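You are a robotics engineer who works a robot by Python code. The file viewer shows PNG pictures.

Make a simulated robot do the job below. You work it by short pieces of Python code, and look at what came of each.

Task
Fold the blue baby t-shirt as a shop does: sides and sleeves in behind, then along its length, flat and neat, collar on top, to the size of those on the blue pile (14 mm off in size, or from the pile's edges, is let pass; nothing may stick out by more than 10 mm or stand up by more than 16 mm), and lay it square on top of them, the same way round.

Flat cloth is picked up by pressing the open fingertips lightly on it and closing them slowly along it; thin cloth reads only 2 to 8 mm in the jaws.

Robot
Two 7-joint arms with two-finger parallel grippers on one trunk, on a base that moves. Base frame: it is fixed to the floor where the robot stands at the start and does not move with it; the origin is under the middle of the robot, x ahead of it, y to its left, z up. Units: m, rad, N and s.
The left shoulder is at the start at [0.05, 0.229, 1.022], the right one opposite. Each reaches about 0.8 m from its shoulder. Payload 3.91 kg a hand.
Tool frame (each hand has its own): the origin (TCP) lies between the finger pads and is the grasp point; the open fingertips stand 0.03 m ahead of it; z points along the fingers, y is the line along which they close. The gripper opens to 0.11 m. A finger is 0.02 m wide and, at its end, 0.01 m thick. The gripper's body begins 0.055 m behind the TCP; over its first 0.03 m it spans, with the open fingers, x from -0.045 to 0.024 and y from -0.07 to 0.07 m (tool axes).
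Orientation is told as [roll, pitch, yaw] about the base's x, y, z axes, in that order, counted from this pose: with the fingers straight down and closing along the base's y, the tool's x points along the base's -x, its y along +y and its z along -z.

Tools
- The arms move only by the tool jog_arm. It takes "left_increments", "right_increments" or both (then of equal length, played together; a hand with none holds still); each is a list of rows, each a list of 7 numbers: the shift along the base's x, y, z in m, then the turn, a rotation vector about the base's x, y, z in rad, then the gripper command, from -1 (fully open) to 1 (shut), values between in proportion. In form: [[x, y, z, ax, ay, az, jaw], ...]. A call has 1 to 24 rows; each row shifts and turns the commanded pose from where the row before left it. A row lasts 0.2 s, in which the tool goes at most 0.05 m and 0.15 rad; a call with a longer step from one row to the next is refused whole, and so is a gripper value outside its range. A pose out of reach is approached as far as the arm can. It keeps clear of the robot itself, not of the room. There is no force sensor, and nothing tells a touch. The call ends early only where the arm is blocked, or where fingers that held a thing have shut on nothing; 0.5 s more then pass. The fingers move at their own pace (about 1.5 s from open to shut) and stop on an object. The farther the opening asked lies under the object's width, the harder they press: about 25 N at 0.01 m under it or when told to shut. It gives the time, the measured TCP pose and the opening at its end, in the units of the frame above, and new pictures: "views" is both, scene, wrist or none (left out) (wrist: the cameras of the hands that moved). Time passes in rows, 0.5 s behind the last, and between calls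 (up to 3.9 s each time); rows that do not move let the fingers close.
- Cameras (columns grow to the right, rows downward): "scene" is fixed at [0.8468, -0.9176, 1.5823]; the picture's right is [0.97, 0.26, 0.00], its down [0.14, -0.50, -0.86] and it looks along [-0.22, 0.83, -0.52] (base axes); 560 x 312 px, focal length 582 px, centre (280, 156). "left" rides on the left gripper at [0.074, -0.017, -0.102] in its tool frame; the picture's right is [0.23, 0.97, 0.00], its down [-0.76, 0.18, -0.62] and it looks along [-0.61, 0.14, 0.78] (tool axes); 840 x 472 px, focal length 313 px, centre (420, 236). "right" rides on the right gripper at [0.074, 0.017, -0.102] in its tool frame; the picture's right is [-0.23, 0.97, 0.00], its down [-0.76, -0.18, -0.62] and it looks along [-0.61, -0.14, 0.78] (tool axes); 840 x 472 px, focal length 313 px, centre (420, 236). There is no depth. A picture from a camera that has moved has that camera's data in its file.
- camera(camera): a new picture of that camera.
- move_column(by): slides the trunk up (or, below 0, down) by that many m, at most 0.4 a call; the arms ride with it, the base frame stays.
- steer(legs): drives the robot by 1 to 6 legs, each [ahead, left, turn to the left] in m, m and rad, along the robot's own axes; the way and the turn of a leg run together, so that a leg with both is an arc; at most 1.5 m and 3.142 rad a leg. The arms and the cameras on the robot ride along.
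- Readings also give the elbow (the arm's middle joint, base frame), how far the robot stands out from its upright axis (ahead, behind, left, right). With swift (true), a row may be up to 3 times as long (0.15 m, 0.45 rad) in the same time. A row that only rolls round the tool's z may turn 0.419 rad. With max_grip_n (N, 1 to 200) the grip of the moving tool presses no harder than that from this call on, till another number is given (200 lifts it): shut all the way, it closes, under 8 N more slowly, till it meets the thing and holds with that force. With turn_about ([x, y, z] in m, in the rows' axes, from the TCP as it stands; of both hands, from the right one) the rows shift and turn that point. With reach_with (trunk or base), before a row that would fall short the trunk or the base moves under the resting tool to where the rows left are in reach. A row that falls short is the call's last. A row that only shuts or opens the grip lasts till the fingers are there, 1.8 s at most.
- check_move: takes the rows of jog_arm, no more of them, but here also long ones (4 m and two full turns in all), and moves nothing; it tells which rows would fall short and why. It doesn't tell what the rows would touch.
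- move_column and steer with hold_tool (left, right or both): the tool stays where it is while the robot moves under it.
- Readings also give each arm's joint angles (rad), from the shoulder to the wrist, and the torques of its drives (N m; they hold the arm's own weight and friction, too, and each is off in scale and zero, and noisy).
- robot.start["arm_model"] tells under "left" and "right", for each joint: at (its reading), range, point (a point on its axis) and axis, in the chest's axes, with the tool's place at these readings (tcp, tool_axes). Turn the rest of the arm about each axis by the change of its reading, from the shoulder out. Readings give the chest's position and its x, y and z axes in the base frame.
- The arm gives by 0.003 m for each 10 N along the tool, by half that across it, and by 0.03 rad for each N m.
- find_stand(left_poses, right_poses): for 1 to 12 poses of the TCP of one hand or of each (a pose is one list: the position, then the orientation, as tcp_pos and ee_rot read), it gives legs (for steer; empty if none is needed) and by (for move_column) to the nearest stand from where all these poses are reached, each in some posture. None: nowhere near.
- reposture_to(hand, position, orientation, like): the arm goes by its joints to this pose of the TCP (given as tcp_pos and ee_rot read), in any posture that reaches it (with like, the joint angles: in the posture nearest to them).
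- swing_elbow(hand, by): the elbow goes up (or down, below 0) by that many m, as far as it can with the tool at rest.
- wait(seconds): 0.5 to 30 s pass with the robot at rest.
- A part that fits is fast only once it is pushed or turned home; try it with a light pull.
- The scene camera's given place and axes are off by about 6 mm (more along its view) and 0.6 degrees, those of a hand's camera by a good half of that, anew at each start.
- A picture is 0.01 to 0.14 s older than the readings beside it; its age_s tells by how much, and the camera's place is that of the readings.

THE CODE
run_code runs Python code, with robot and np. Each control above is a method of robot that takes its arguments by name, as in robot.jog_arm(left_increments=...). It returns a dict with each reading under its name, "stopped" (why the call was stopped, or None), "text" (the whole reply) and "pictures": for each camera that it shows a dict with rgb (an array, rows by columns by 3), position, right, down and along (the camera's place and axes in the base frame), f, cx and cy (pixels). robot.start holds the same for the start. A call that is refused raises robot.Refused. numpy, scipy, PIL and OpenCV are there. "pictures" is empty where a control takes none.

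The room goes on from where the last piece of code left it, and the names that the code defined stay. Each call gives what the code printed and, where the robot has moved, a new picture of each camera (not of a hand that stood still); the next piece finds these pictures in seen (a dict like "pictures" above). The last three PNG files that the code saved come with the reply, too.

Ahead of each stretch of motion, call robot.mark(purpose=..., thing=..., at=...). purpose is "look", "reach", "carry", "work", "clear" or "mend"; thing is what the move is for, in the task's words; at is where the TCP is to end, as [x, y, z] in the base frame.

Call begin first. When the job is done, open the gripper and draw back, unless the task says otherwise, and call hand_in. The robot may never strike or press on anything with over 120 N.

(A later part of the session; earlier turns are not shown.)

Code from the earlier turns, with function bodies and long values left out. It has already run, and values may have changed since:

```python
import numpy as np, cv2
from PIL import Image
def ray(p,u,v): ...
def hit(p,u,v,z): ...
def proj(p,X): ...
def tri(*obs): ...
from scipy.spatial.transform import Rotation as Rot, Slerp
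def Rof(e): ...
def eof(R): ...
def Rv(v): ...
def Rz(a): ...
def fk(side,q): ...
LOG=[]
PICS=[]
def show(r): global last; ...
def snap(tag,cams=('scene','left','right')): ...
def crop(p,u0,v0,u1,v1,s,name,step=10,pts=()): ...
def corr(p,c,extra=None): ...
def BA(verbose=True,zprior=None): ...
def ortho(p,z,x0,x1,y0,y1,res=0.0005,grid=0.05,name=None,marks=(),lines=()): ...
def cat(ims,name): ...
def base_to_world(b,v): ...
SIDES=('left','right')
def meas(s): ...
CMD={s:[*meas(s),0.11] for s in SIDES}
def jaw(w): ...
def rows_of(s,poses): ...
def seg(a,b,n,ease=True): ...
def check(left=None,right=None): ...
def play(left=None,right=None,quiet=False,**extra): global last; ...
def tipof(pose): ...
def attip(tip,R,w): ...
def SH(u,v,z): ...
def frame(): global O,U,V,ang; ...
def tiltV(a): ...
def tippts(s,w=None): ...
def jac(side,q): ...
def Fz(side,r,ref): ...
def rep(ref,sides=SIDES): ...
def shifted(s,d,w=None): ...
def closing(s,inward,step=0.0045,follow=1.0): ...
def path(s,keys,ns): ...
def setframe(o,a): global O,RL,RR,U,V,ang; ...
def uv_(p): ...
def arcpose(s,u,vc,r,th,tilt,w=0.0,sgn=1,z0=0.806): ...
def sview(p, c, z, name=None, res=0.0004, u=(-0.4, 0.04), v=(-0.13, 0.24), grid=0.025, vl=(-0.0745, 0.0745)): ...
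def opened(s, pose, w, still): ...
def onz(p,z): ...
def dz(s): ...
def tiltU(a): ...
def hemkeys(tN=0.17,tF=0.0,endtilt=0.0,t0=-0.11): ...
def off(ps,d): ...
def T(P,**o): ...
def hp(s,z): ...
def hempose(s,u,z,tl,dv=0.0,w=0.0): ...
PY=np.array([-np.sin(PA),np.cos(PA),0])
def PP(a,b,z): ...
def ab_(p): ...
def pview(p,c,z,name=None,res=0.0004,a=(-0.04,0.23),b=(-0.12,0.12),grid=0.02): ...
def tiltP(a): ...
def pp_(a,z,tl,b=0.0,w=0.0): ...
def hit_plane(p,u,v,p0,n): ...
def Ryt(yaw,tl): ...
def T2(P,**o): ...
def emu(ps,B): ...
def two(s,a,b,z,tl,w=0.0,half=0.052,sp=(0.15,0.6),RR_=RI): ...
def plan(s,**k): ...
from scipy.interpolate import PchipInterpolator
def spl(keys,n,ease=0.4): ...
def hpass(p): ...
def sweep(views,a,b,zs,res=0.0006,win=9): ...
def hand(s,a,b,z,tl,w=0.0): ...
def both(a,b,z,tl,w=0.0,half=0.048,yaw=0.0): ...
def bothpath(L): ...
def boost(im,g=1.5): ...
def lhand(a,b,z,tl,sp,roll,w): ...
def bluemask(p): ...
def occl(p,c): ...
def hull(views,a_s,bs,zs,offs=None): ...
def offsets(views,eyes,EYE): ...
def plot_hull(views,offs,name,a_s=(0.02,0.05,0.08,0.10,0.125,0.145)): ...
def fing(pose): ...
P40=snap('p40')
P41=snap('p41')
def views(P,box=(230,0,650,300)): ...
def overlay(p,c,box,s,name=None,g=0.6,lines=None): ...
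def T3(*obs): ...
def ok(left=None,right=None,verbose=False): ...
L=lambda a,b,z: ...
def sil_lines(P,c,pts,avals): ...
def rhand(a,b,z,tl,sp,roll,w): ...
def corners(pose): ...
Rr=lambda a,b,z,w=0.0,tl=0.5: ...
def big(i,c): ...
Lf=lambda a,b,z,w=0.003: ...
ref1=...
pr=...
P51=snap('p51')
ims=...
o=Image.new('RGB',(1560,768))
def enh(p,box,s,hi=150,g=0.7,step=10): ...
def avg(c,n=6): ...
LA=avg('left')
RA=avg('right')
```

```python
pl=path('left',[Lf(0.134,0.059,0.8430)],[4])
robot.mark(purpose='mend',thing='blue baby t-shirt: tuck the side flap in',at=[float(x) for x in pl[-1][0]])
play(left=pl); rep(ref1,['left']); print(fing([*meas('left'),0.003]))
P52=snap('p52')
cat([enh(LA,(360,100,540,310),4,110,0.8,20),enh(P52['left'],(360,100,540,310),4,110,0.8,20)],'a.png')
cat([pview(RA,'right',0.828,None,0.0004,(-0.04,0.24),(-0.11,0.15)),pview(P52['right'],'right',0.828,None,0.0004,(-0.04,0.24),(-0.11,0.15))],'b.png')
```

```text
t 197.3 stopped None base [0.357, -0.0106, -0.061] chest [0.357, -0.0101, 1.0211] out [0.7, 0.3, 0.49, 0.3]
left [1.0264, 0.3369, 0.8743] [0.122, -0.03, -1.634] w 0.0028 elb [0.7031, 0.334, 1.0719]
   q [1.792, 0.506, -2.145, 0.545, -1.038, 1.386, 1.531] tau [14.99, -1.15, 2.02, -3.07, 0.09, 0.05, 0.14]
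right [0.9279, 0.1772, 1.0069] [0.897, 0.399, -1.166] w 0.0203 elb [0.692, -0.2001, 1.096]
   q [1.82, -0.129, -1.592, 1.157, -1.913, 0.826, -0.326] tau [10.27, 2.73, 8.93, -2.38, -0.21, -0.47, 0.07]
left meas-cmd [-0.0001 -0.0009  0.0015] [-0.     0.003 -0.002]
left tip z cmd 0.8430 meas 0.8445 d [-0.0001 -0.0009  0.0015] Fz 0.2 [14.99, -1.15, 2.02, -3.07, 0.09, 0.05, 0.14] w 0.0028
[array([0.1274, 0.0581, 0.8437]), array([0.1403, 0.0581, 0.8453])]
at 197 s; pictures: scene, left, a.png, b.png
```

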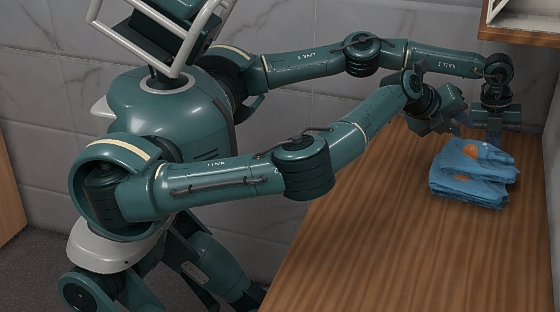

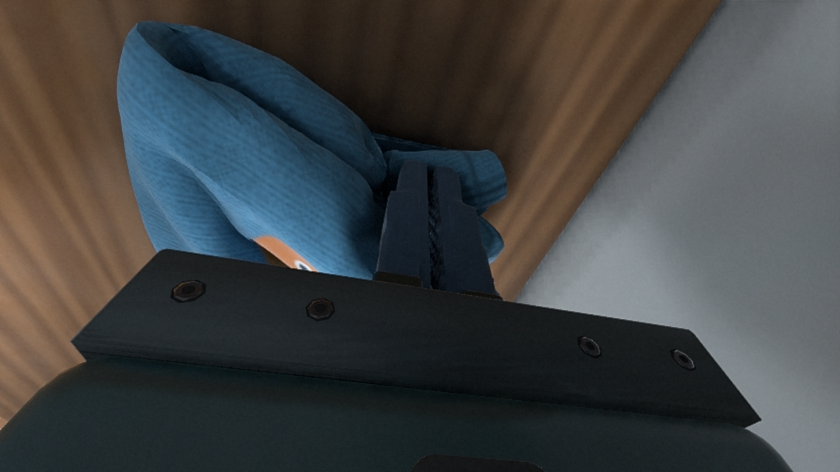

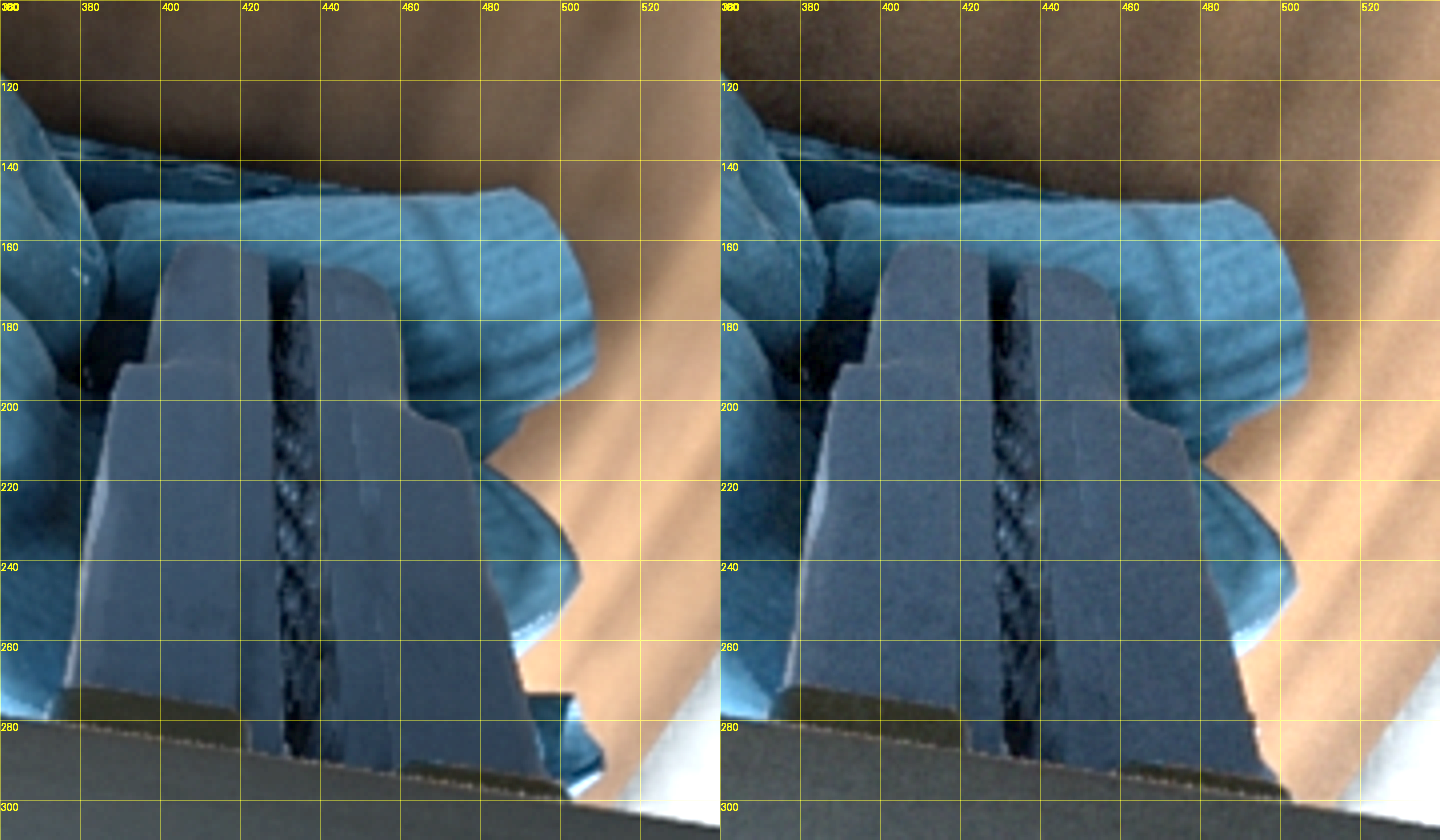

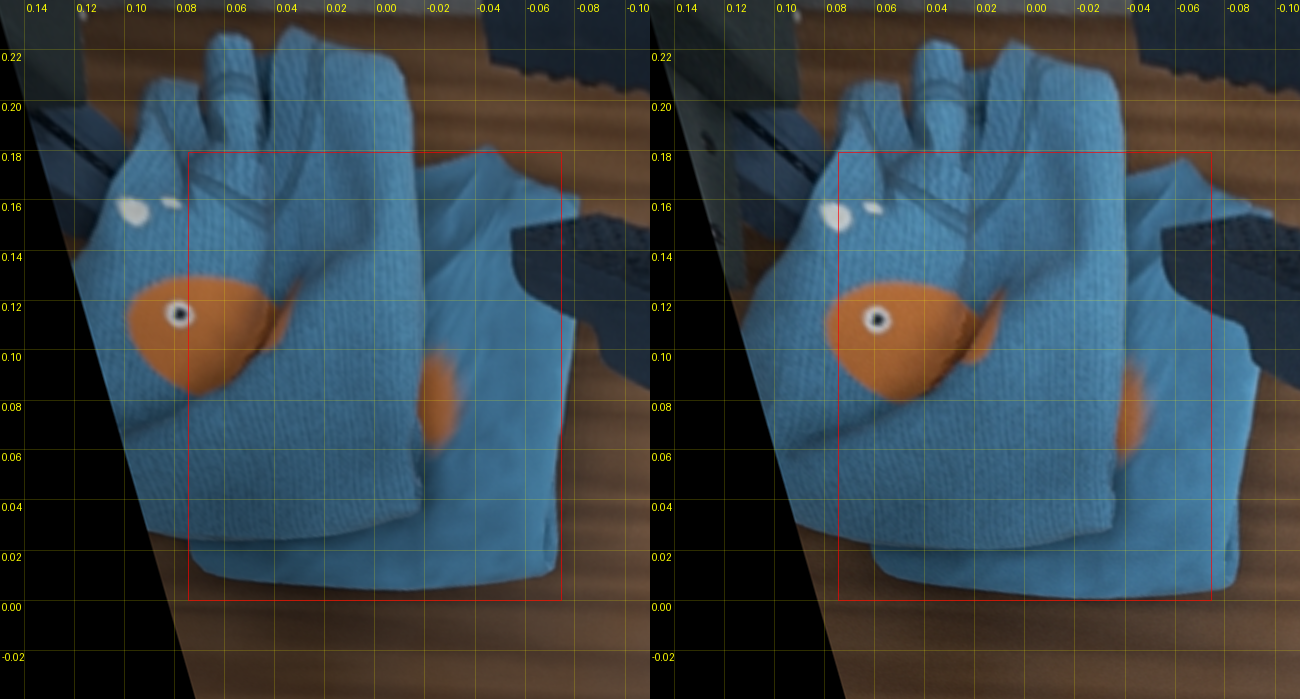

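```python
pl=path('left',[Lf(0.134,0.0765,0.8430)],[4])
robot.mark(purpose='mend',thing='blue pile: back to its place',at=[float(x) for x in pl[-1][0]])
play(left=pl); rep(ref1,['left']); print(fing([*meas('left'),0.003]))
P53=snap('p53')
cat([pview(P41['right'],'right',0.828,None,0.0005,(-0.04,0.24),(-0.11,0.13)),pview(RA,'right',0.828,None,0.0005,(-0.04,0.24),(-0.11,0.13)),pview(P53['right'],'right',0.828,None,0.0005,(-0.04,0.24),(-0.11,0.13))],'a.png')
cat([crop(PICS[20][1]['scene'],420,130,525,215,7,None,10),crop(P53['scene'],420,130,525,215,7,None,10)],'b.png')
o=Image.new('RGB',(1680,944))
for k,(i,c) in enumerate(((15,'left'),(16,'left'),(17,'left'),(18,'left'))): o.paste(big(i,c),(840*(k%2),472*(k//2)))
o.save('c.png')
```

```text
t 198.5 stopped None base [0.3571, -0.0106, -0.061] chest [0.3572, -0.0099, 1.0211] out [0.7, 0.3, 0.51, 0.3]
left [1.028, 0.3554, 0.8733] [0.124, -0.03, -1.634] w 0.0028 elb [0.706, 0.332, 1.0648]
   q [1.765, 0.497, -2.135, 0.452, -1.031, 1.408, 1.463] tau [16.18, -1.79, 2.15, -3.64, 0.09, 0.21, 0.07]
right [0.9281, 0.1773, 1.0068] [0.895, 0.399, -1.166] w 0.0203 elb [0.692, -0.2001, 1.096]
   q [1.82, -0.129, -1.592, 1.157, -1.913, 0.826, -0.328] tau [10.3, 2.11, 8.71, -2.59, -0.2, -0.42, -0.02]
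left meas-cmd [0.0005 0.0001 0.0005] [-0.     0.001 -0.002]
left tip z cmd 0.8430 meas 0.8435 d [0.0005 0.0001 0.0005] Fz -2.0 [16.18, -1.79, 2.15, -3.64, 0.09, 0.21, 0.07] w 0.0028
[array([0.128 , 0.0767, 0.8427]), array([0.1409, 0.0766, 0.8443])]
at 199 s; pictures: scene, left, a.png, b.png, c.png
```

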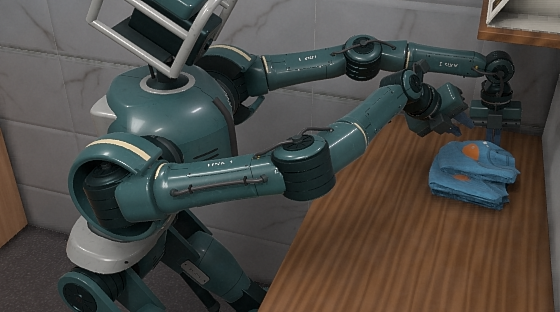

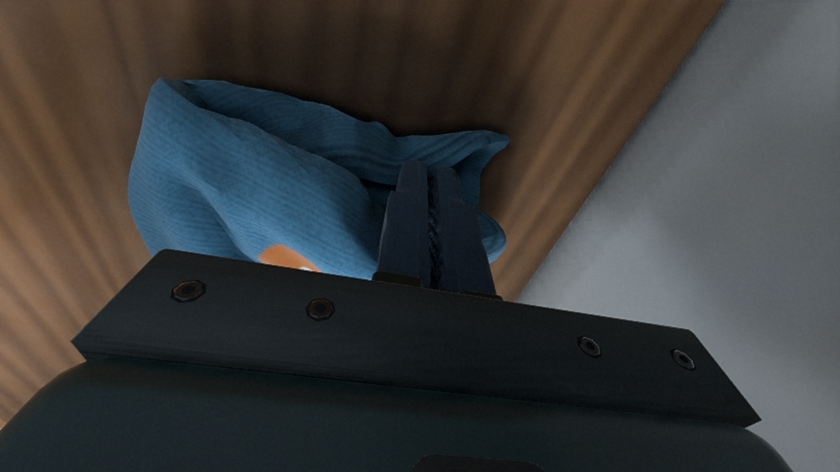

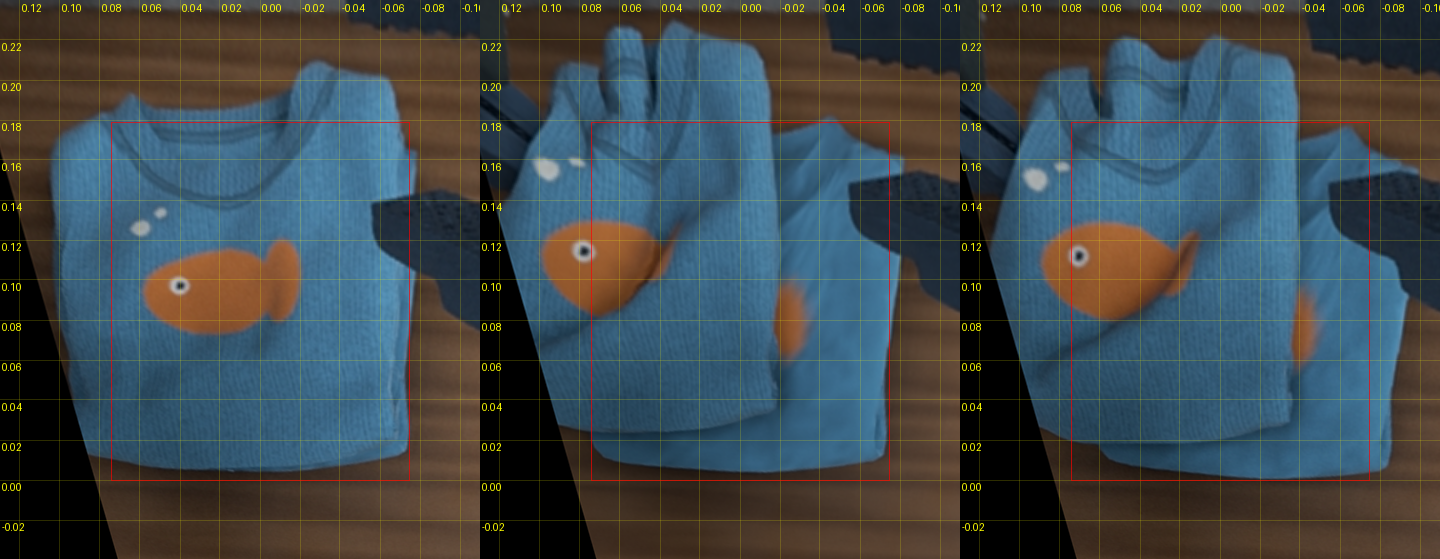

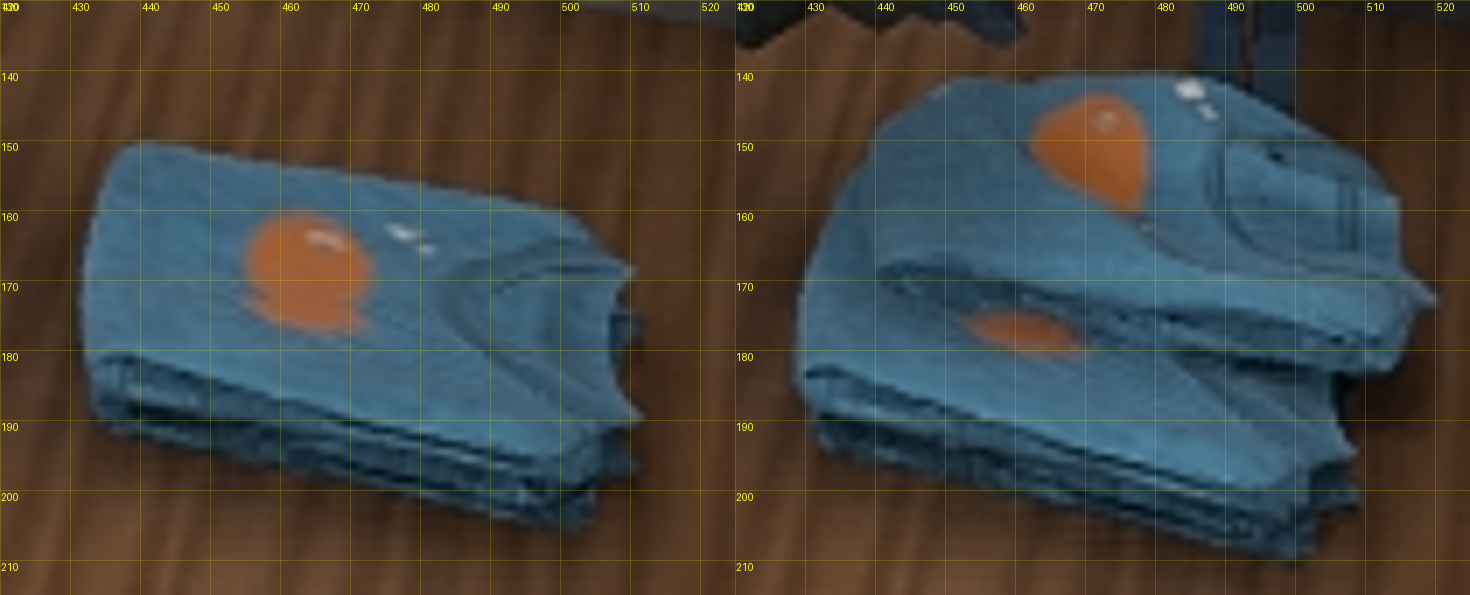

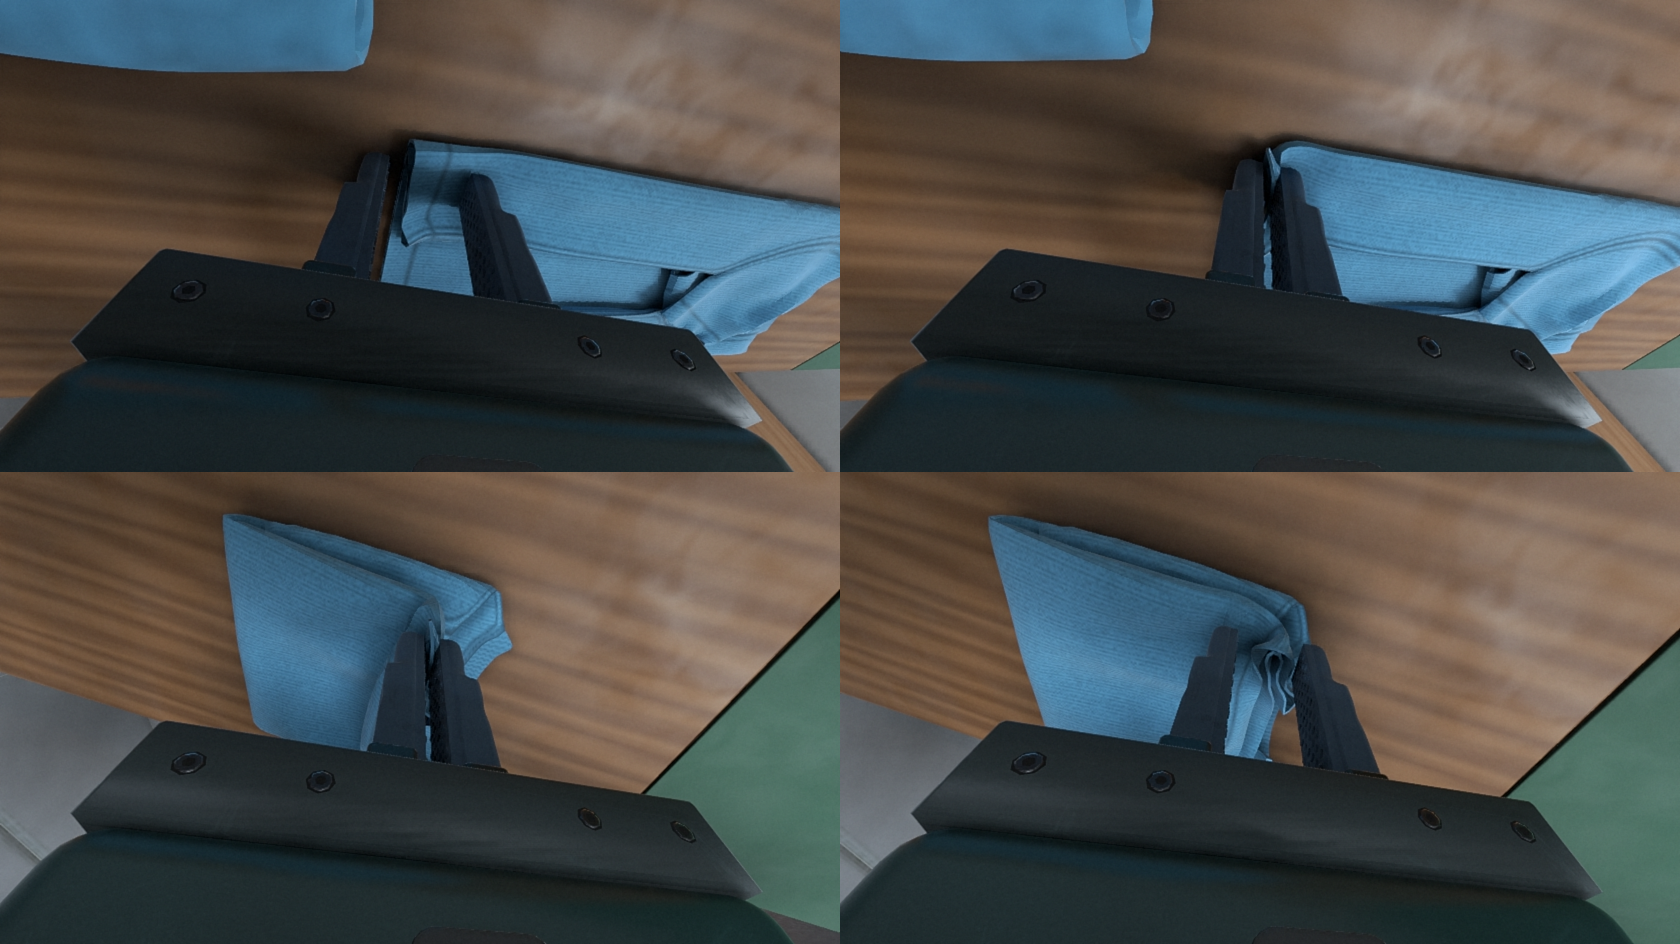

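```python
print(len(LOG), type(LOG[0]))
for r in LOG:
    try:
        out=[]
        for s in SIDES:
            p=np.array(r[s+'_tcp_pos']);R=Rof(r[s+'_ee_rot']);t=p+0.03*R[:,2]
            if t[2]<0.83: out.append('%s tip %s w %.4f zax %s'%(s[0],ab_(t).round(4),r[s+'_width'],R[:,2].round(2)))
        if out: print(r['t'],' | '.join(out))
    except Exception as e: print('err',e); break
q=corr(PICS[20][1]['left'],'left'); print([ab_(hit(q,u,v,0.80)).round(3) for u,v in((10,209),(600,249),(800,264))])
q=corr(PICS[20][1]['right'],'right'); print('mat',[ab_(hit(q,u,v,0.80)).round(3) for u,v in((402,45),(430,160))])
```

```text
52 <class 'dict'>
7.2 l tip [-0.1032 -0.1062  0.8181] w 0.0360 zax [ 0.06 -0.01 -1.  ] | r tip [-0.201  -0.3367  0.8186] w 0.0360 zax [ 0.06 -0.01 -1.  ]
17.8 l tip [-0.0893 -0.1088  0.7991] w 0.0059 zax [ 0.07 -0.01 -1.  ] | r tip [-0.1858 -0.3375  0.8021] w 0.0024 zax [ 0.06 -0.01 -1.  ]
20.8 l tip [-0.2034 -0.0994  0.8124] w 0.0053 zax [ 0.06 -0.01 -1.  ] | r tip [-0.3001 -0.3288  0.8155] w 0.0024 zax [ 0.06 -0.01 -1.  ]
30.2 l tip [-0.1409 -0.1034  0.8169] w 0.0035 zax [-0.56  0.07 -0.82] | r tip [-0.0802 -0.3432  0.824 ] w 0.0024 zax [-0.56  0.07 -0.83]
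31.6 l tip [-0.1384 -0.1037  0.8201] w 0.0217 zax [-0.57  0.07 -0.82] | r tip [-0.0832 -0.3422  0.8244] w 0.0213 zax [-0.56  0.07 -0.83]
44.0 l tip [ 0.0142 -0.1135  0.7987] w 0.0046 zax [-0.06  0.   -1.  ] | r tip [ 0.0763 -0.3544  0.8019] w 0.0032 zax [-0.06  0.01 -1.  ]
47.7 l tip [-0.0577 -0.1092  0.8166] w 0.0024 zax [ 0.56 -0.07 -0.83] | r tip [-0.1265 -0.3419  0.8296] w 0.0032 zax [ 0.56 -0.06 -0.83]
55.7 l tip [-0.0417 -0.1011  0.7999] w 0.0357 zax [-0.01 -0.12 -0.99] | r tip [-0.1446 -0.0962  0.8037] w 0.0360 zax [ 0.11 -0.09 -0.99]
63.5 l tip [-0.0427 -0.1164  0.7997] w 0.0059 zax [-0.01 -0.12 -0.99] | r tip [-0.146  -0.1099  0.8044] w 0.0042 zax [ 0.11 -0.09 -0.99]
69.9 l tip [-0.0583 -0.4118  0.8243] w 0.0280 zax [ 0.03  0.25 -0.97] | r tip [-0.1611 -0.4065  0.8293] w 0.0280 zax [ 0.14  0.23 -0.96]
76.3 l tip [-0.1061 -0.2713  0.8033] w 0.0399 zax [-0.02 -0.19 -0.98]
85.7 l tip [-0.1072 -0.2883  0.8018] w 0.0070 zax [-0.02 -0.19 -0.98]
110.6 l tip [-0.0483 -0.2046  0.8223] w 0.0053 zax [-0.64  0.03 -0.76]
120.3 l tip [-0.0486 -0.152   0.8055] w 0.0403 zax [-0.21 -0.21 -0.95] | r tip [-0.0473 -0.2453  0.8124] w 0.0399 zax [-0.13  0.58 -0.81]
129.6 l tip [-0.0638 -0.1523  0.8045] w 0.0080 zax [-0.2  -0.21 -0.96] | r tip [-0.0633 -0.2463  0.8116] w 0.0084 zax [-0.13  0.58 -0.8 ]
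172.6 l tip [0.1322 0.1158 0.8224] w 0.0164 zax [ 0.26 -0.21 -0.94]
177.0 r tip [ 0.1143 -0.1091  0.8181] w 0.0021 zax [ 0.42  0.54 -0.73]
180.3 r tip [ 0.1162 -0.0902  0.8185] w 0.0021 zax [ 0.43  0.54 -0.73]
181.5 r tip [ 0.1141 -0.0867  0.819 ] w 0.0021 zax [ 0.43  0.54 -0.72]
183.4 r tip [ 0.1143 -0.0868  0.8187] w 0.0021 zax [ 0.43  0.54 -0.73]
185.5 r tip [ 0.1177 -0.0932  0.8178] w 0.0018 zax [ 0.43  0.53 -0.73]
186.6 r tip [ 0.1156 -0.0894  0.819 ] w 0.0021 zax [ 0.43  0.54 -0.73]
[array([-0.24 ,  0.057,  0.8  ]), array([-0.244, -0.53 ,  0.8  ]), array([-0.248, -0.852,  0.8  ])]
mat [array([-0.239, -0.57 ,  0.8  ]), array([-0.129, -0.572,  0.8  ])]
at 199 s; pictures: none, as the robot has not moved
```

```python
RA=avg('right',3); SA=avg('scene',4)
crop(RA,190,0,450,220,5,'a.png',20); crop(SA,420,130,525,215,10,'b.png',10)
q=corr(RA,'right')
for u,v in ((262,160),(290,161),(320,162),(360,161),(400,158)):
    print((u,v),[ab_(hit(q,u,v,z)).round(4).tolist() for z in (0.845,0.858)])
E=lambda a,b,z,w=0.036,sp=-0.12,tl=0.0: lhand(a,b,z,tl,sp,np.pi/2,w)
print(fing(E(0.085,-0.038,0.845)), E(0.085,-0.038,0.845)[1].round(2))
print(ok(left=[Lf(0.134,0.08,0.91),E(0.09,-0.03,0.915),E(0.085,-0.038,0.845),E(0.06,-0.13,0.855,0,0.1),E(0.005,-0.32,0.81,0,0.15)]))
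```

```text
(262, 160) [[0.0308, -0.0401, 0.845], [0.0275, -0.0432, 0.858]]
(290, 161) [[0.0518, -0.0413, 0.845], [0.0475, -0.0444, 0.858]]
(320, 162) [[0.0771, -0.0428, 0.845], [0.0715, -0.0458, 0.858]]
(360, 161) [[0.1165, -0.0428, 0.845], [0.1089, -0.0459, 0.858]]
(400, 158) [[0.164, -0.0408, 0.845], [0.1541, -0.0439, 0.858]]
[array([ 0.085 , -0.0152,  0.8478]), array([ 0.085 , -0.0608,  0.8422])] [[ 1.   -0.06  0.01]
 [-0.06 -0.99  0.12]
 [-0.   -0.12 -0.99]]
left hand would fall short: row 4, 5 (row 4: the arm would meet the other arm; short by 0.088 m and 0.209 rad; another posture of the arm reaches the last pose; with reach_with the robot looks for a place from which the rows are in reach)
False
at 199 s; pictures: scene, a.png, b.png
```

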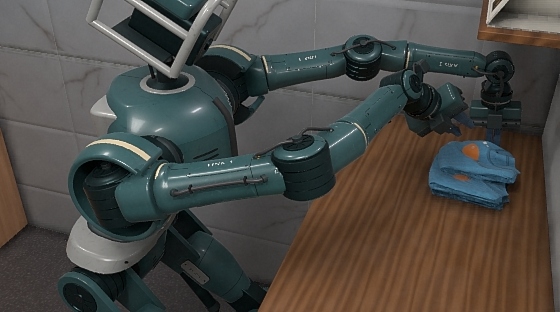

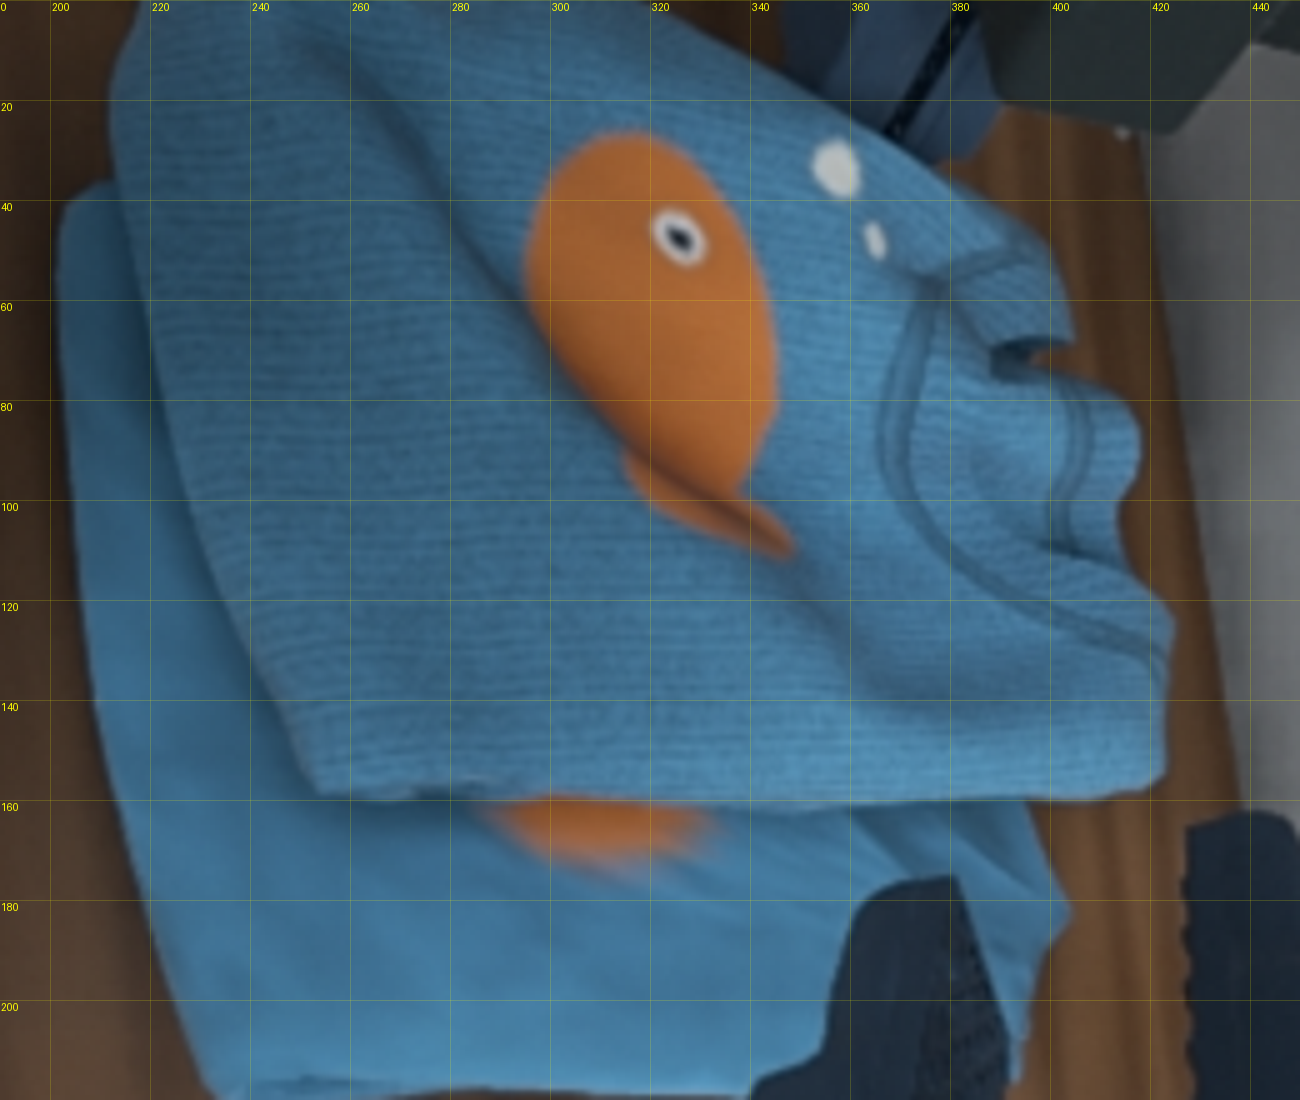

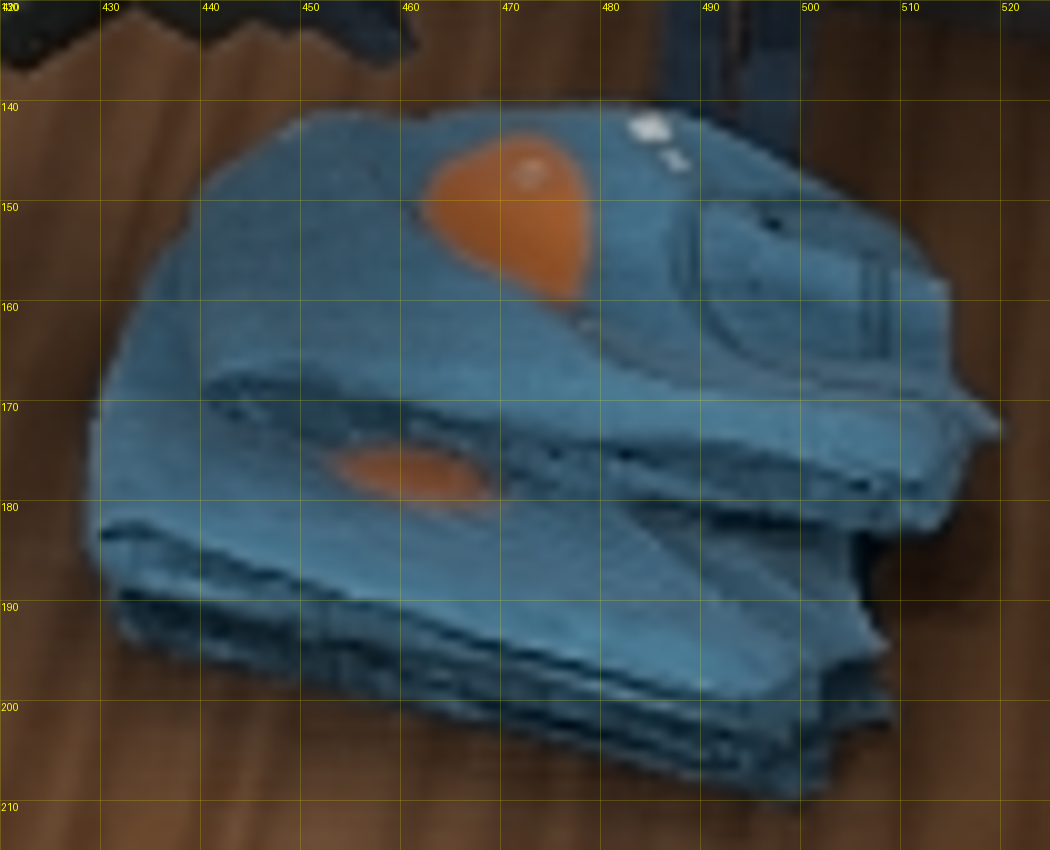

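```python
E=lambda a,b,z,w=0.04,sp=-0.11,tl=0.0: lhand(a,b,z,tl,sp,np.pi/2,w)
mid=lhand(0.12,0.05,0.92,0.1,0.0,np.pi*0.85,0.02)
pl=path('left',[Lf(0.134,0.082,0.875),mid,E(0.088,-0.028,0.915),E(0.085,-0.033,0.875)],[2,5,9,2])
pr=path('right',[rhand(-0.08,-0.45,0.97,0.45,0.25,0,0.03)],[12])
pr=pr+[pr[-1]]*(len(pl)-len(pr))
if ok(left=pl,right=pr):
    robot.mark(purpose='mend',thing='blue baby t-shirt: take it back to the counter to refold',at=[float(x) for x in pl[-1][0]])
    play(left=pl,right=pr); ref2=last
    P54=snap('p54'); overlay(P54['left'],'left',(130,0,730,330),2,'a.png'); crop(P54['scene'],420,125,530,215,8,'b.png',10)
    print(ok(left=[E(0.085,-0.033,0.845),E(0.06,-0.13,0.855,0,0.1),E(0.005,-0.32,0.81,0,0.15)]))
```

```text
Traceback (most recent call last):
  File "code109", line 9, in <module>
    play(left=pl,right=pr); ref2=last
    ~~~~^^^^^^^^^^^^^^^^^^
  File "code10", line 27, in play
    r=robot.jog_arm(**kw,**extra);last=r
Refused: row 12 steps farther than a row can; nothing moved
at 199 s; pictures: scene
```

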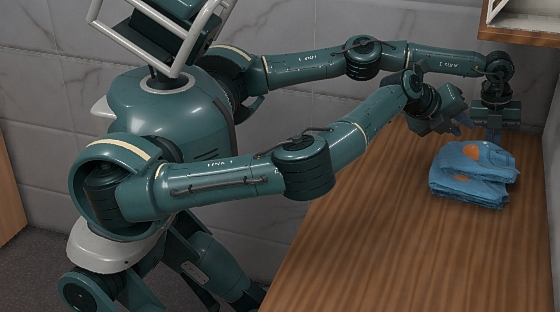

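```python
def flow(keys,vmax=0.04,wmax=0.13,ease=0.35):
    """keys: dict side -> list of poses (same count); one smooth, synchronous path through them"""
    Ks={s:[CMD[s]]+list(k) for s,k in keys.items()}
    m=len(next(iter(Ks.values())))
    cost=np.zeros(m-1)
    for s,K in Ks.items():
        for i in range(m-1):
            cost[i]=max(cost[i],np.linalg.norm(K[i+1][0]-K[i][0])/vmax,np.linalg.norm(Rot.from_matrix(K[i+1][1]@K[i][1].T).as_rotvec())/wmax,1e-3)
    d=np.r_[0,np.cumsum(cost)]
    n=max(2,int(np.ceil(d[-1])))
    while True:
        t=np.arange(1,n+1)/n; t=((1-ease)*t+ease*(3*t*t-2*t**3))*d[-1]; t[-1]=d[-1]
        out={};good=True
        for s,K in Ks.items():
            f=PchipInterpolator(d,np.array([k[0] for k in K])); sl=Slerp(d,Rot.from_matrix([k[1] for k in K]))
            out[s]=[[f(x),sl(x).as_matrix(),float(np.interp(x,d,[k[2] for k in K]))] for x in t]
            rw=np.array(rows_of(s,out[s]))
            if np.linalg.norm(rw[:,:3],axis=1).max()>min(0.049,vmax*1.25) or np.linalg.norm(rw[:,3:6],axis=1).max()>0.148: good=False
        if good: return out
        n+=1
def okall(**P):
    n=len(next(iter(P.values()))); k=max(1,int(np.ceil(n/24)))
    idx=sorted(set(list(range(k-1,n,k))+[n-1]))[-24:]
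    return ok(**{s:[p[i] for i in idx] for s,p in P.items()})
rest_r=rhand(-0.08,-0.45,0.97,0.45,0.25,0,0.03)
def mix(A,B,t): return [A[0]+(B[0]-A[0])*t,Rv(Rot.from_matrix(B[1]@A[1].T).as_rotvec()*t)@A[1],A[2]+(B[2]-A[2])*t]
F=flow({'left':[Lf(0.134,0.082,0.875),mid,E(0.088,-0.028,0.915),E(0.085,-0.033,0.875)],'right':[mix(CMD['right'],rest_r,0.08),mix(CMD['right'],rest_r,0.42),mix(CMD['right'],rest_r,0.96),rest_r]})
print(len(F['left']))
if okall(**F):
    robot.mark(purpose='mend',thing='blue baby t-shirt: take it back to the counter to refold',at=[float(x) for x in F['left'][-1][0]])
    play(**F); ref2=last
    P54=snap('p54'); overlay(P54['left'],'left',(130,0,730,330),2,'a.png'); crop(P54['scene'],420,125,530,215,8,'b.png',10)
    print(ok(left=[E(0.085,-0.033,0.845),E(0.06,-0.13,0.855,0,0.1),E(0.005,-0.32,0.81,0,0.15)]))
```

```text
15
t 203.0 stopped None base [0.3571, -0.0106, -0.061] chest [0.357, -0.01, 1.0208] out [0.7, 0.3, 0.43, 0.51]
left [0.9755, 0.2435, 0.9059] [-0.11, -0.002, 3.08] w 0.0395 elb [0.6942, 0.3302, 1.1139]
   q [1.944, 0.489, -2.115, 0.967, -1.199, 1.518, 0.372] tau [16.16, -1.69, 3.79, -3.76, -0.13, 0.34, 0.11]
right [0.7736, -0.1649, 0.9963] [0.461, 0.222, -1.508] w 0.029 elb [0.5701, -0.4779, 1.1161]
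   q [2.037, 0.878, -1.592, 2.124, -1.48, 1.321, -0.349] tau [7.24, -2.71, 8.16, -3.6, -0.18, -0.22, 0.03]
left meas-cmd [-0.0003 -0.0009  0.0011] [ 0.     0.002 -0.004]
right meas-cmd [-0.0006  0.0009  0.0001] [-0.003  0.001  0.01 ]
True
at 203 s; pictures: scene, right, left, a.png, b.png
```

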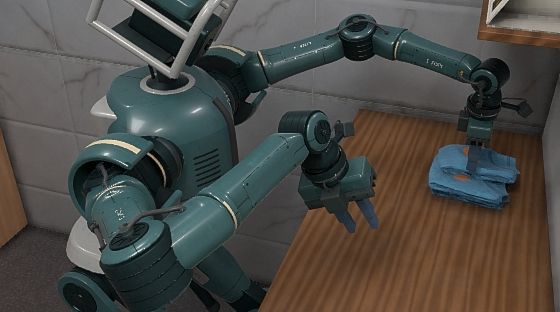

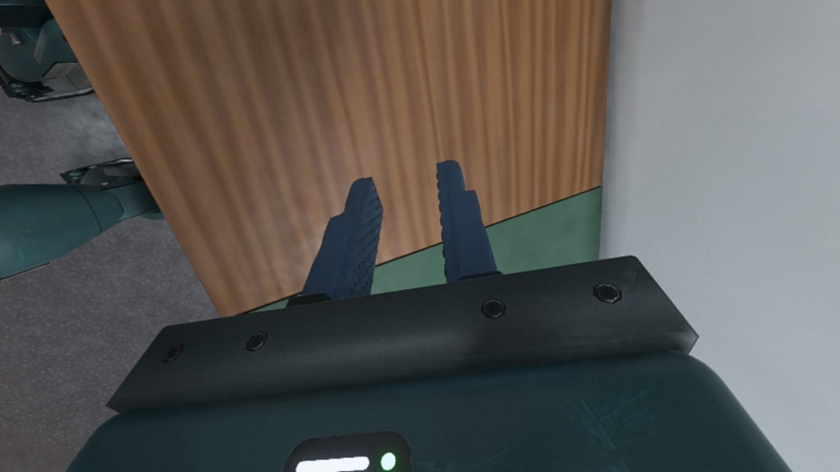

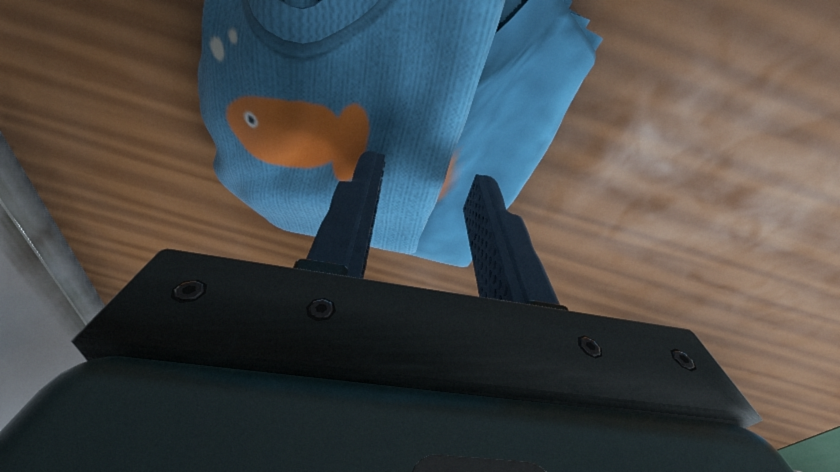

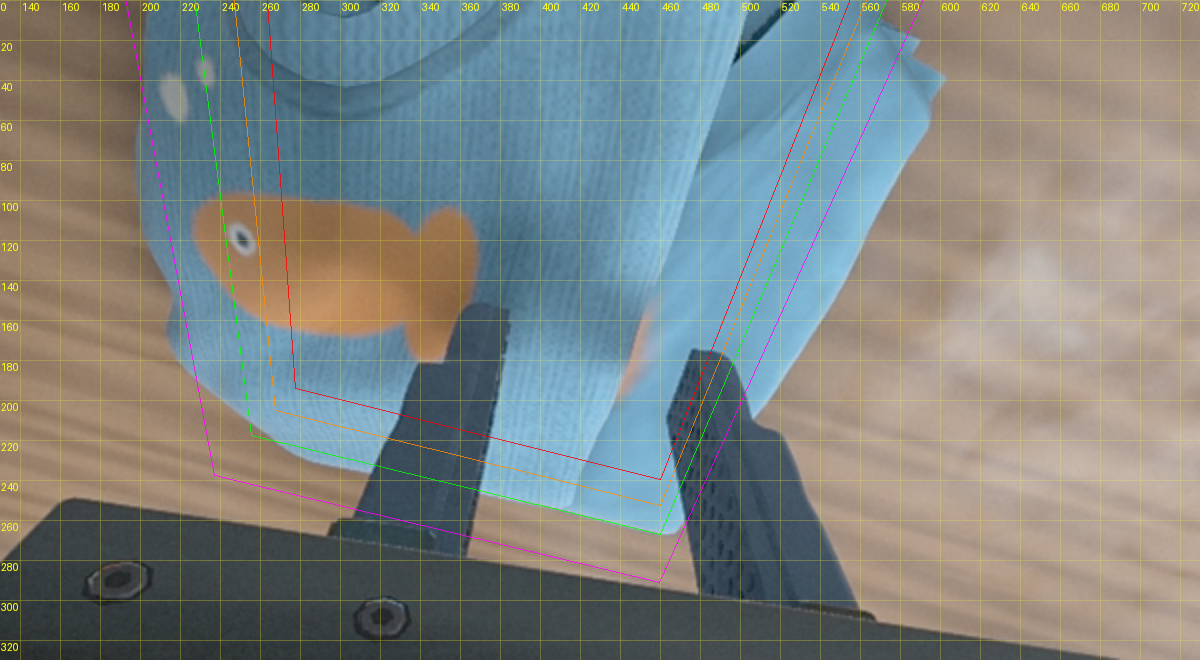

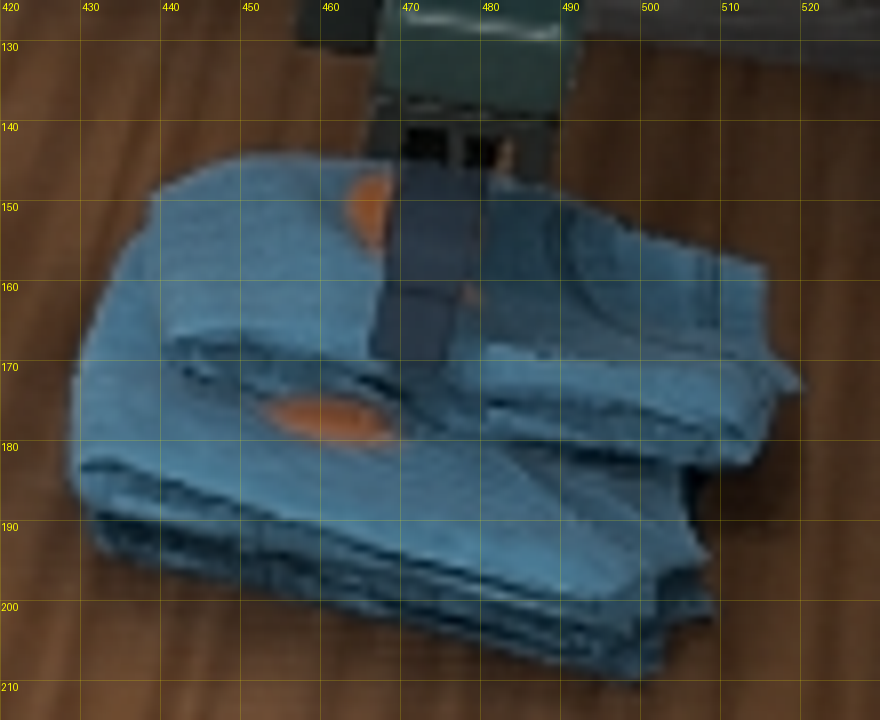

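```python
q=corr(P54['left'],'left')
print([ab_(hit(q,u,v,0.853)).round(4).tolist() for u,v in ((470,100),(455,150),(438,195))])
pl=path('left',[E(0.085,-0.033,0.8455)],[3])
robot.mark(purpose='reach',thing='blue baby t-shirt: its right edge',at=[float(x) for x in pl[-1][0]])
play(left=pl); rep(ref2,['left']); print(fing([*meas('left'),0.04]))
P55=snap('p55',['scene','left']); crop(P55['left'],200,40,640,320,3,'a.png',20)
```

```text
[[0.1194, -0.0454, 0.853], [0.0944, -0.0456, 0.853], [0.0664, -0.0438, 0.853]]
t 204.1 stopped None base [0.357, -0.0106, -0.061] chest [0.357, -0.0101, 1.0208] out [0.7, 0.3, 0.43, 0.51]
left [0.9757, 0.2433, 0.8773] [-0.11, -0.002, 3.082] w 0.0395 elb [0.6969, 0.3321, 1.1009]
   q [1.901, 0.499, -2.121, 0.991, -1.216, 1.466, 0.391] tau [15.35, -0.81, 3.46, -3.22, -0.17, 0.29, 0.11]
right [0.7736, -0.165, 0.9963] [0.461, 0.222, -1.508] w 0.029 elb [0.5701, -0.4779, 1.1161]
   q [2.037, 0.878, -1.592, 2.124, -1.48, 1.321, -0.349] tau [7.03, -2.64, 8.27, -3.7, -0.17, -0.22, 0.05]
left meas-cmd [-0.0001 -0.0011  0.002 ] [ 0.     0.002 -0.002]
left tip z cmd 0.8455 meas 0.8475 d [-0.0001 -0.0011  0.002 ] Fz 1.7 [15.35, -0.81, 3.46, -3.22, -0.17, 0.29, 0.11] w 0.0395
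[array([ 0.085 , -0.0092,  0.8502]), array([ 0.0849, -0.0589,  0.8447])]
at 204 s; pictures: scene, left, a.png
```

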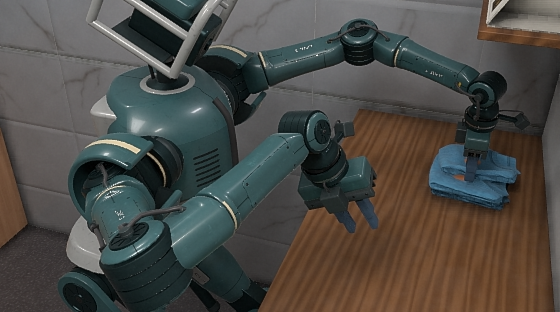

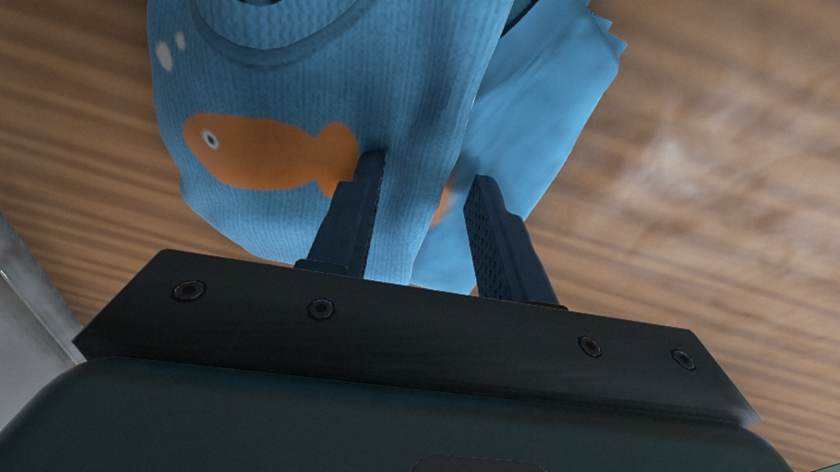

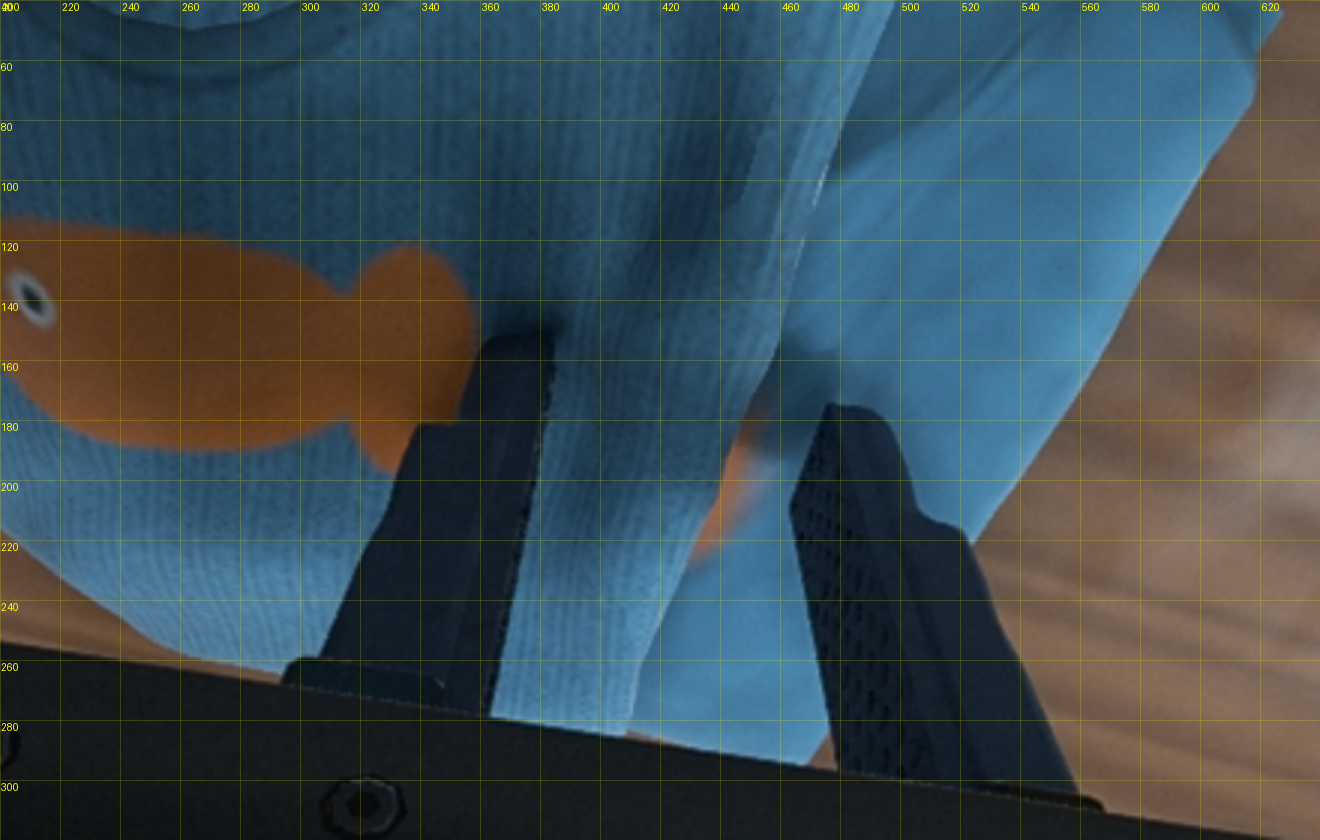

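```python
def byfinger(T,R,w,toward,wmin=0.006):
    """pose with the tip of the finger on the 'toward' side at T"""
    y=R[:,1]*np.sign(R[:,1]@toward)
    return attip(np.asarray(T)-y*(max(w,wmin)/2+0.005),R,w)
Tin=PP(0.085,-0.0082,0.8478)
ws=[0.036,0.031,0.026,0.021,0.016,0.011,0.006,0.0,0.0]
sps=[-0.15,-0.18,-0.2,-0.2,-0.2,-0.2,-0.2,-0.2,-0.2]
pl=[byfinger(Tin,E(0,0,0,sp=sp)[1],w,PY,0.008) for w,sp in zip(ws,sps)]
print([fing(p)[1].round(4).tolist() for p in pl[:5]])
robot.mark(purpose='reach',thing='blue baby t-shirt: pinch its right edge',at=[float(x) for x in pl[-1][0]])
play(left=pl); rep(ref2,['left'])
P56=snap('p56',['scene','left']); crop(P56['left'],200,40,640,320,3,'a.png',20); crop(P56['scene'],420,125,530,215,8,'b.png',10)
```

```text
[[0.085, -0.0537, 0.8409], [0.085, -0.0485, 0.8405], [0.085, -0.0435, 0.8406], [0.085, -0.0386, 0.8416], [0.085, -0.0337, 0.8426]]
t 211.1 stopped None base [0.3571, -0.0106, -0.061] chest [0.3569, -0.0102, 1.0208] out [0.7, 0.3, 0.43, 0.51]
left [0.9768, 0.2563, 0.8775] [-0.202, 0.004, 3.079] w 0.0077 elb [0.697, 0.33, 1.1051]
   q [1.913, 0.487, -2.157, 1.0, -1.274, 1.477, 0.405] tau [14.59, -0.61, 2.83, -3.56, -0.4, 0.41, 0.13]
right [0.7735, -0.1651, 0.9963] [0.461, 0.222, -1.508] w 0.029 elb [0.5701, -0.4779, 1.1161]
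   q [2.037, 0.878, -1.592, 2.124, -1.48, 1.321, -0.349] tau [7.21, -2.75, 8.45, -3.53, -0.18, -0.25, 0.04]
left meas-cmd [ 0.0003 -0.0014  0.0021] [ 0.002 -0.004 -0.005]
left tip z cmd 0.8460 meas 0.8481 d [ 0.0003 -0.0014  0.0021] Fz 2.4 [14.59, -0.61, 2.83, -3.56, -0.4, 0.41, 0.13] w 0.0077
at 211 s; pictures: scene, left, a.png, b.png
```

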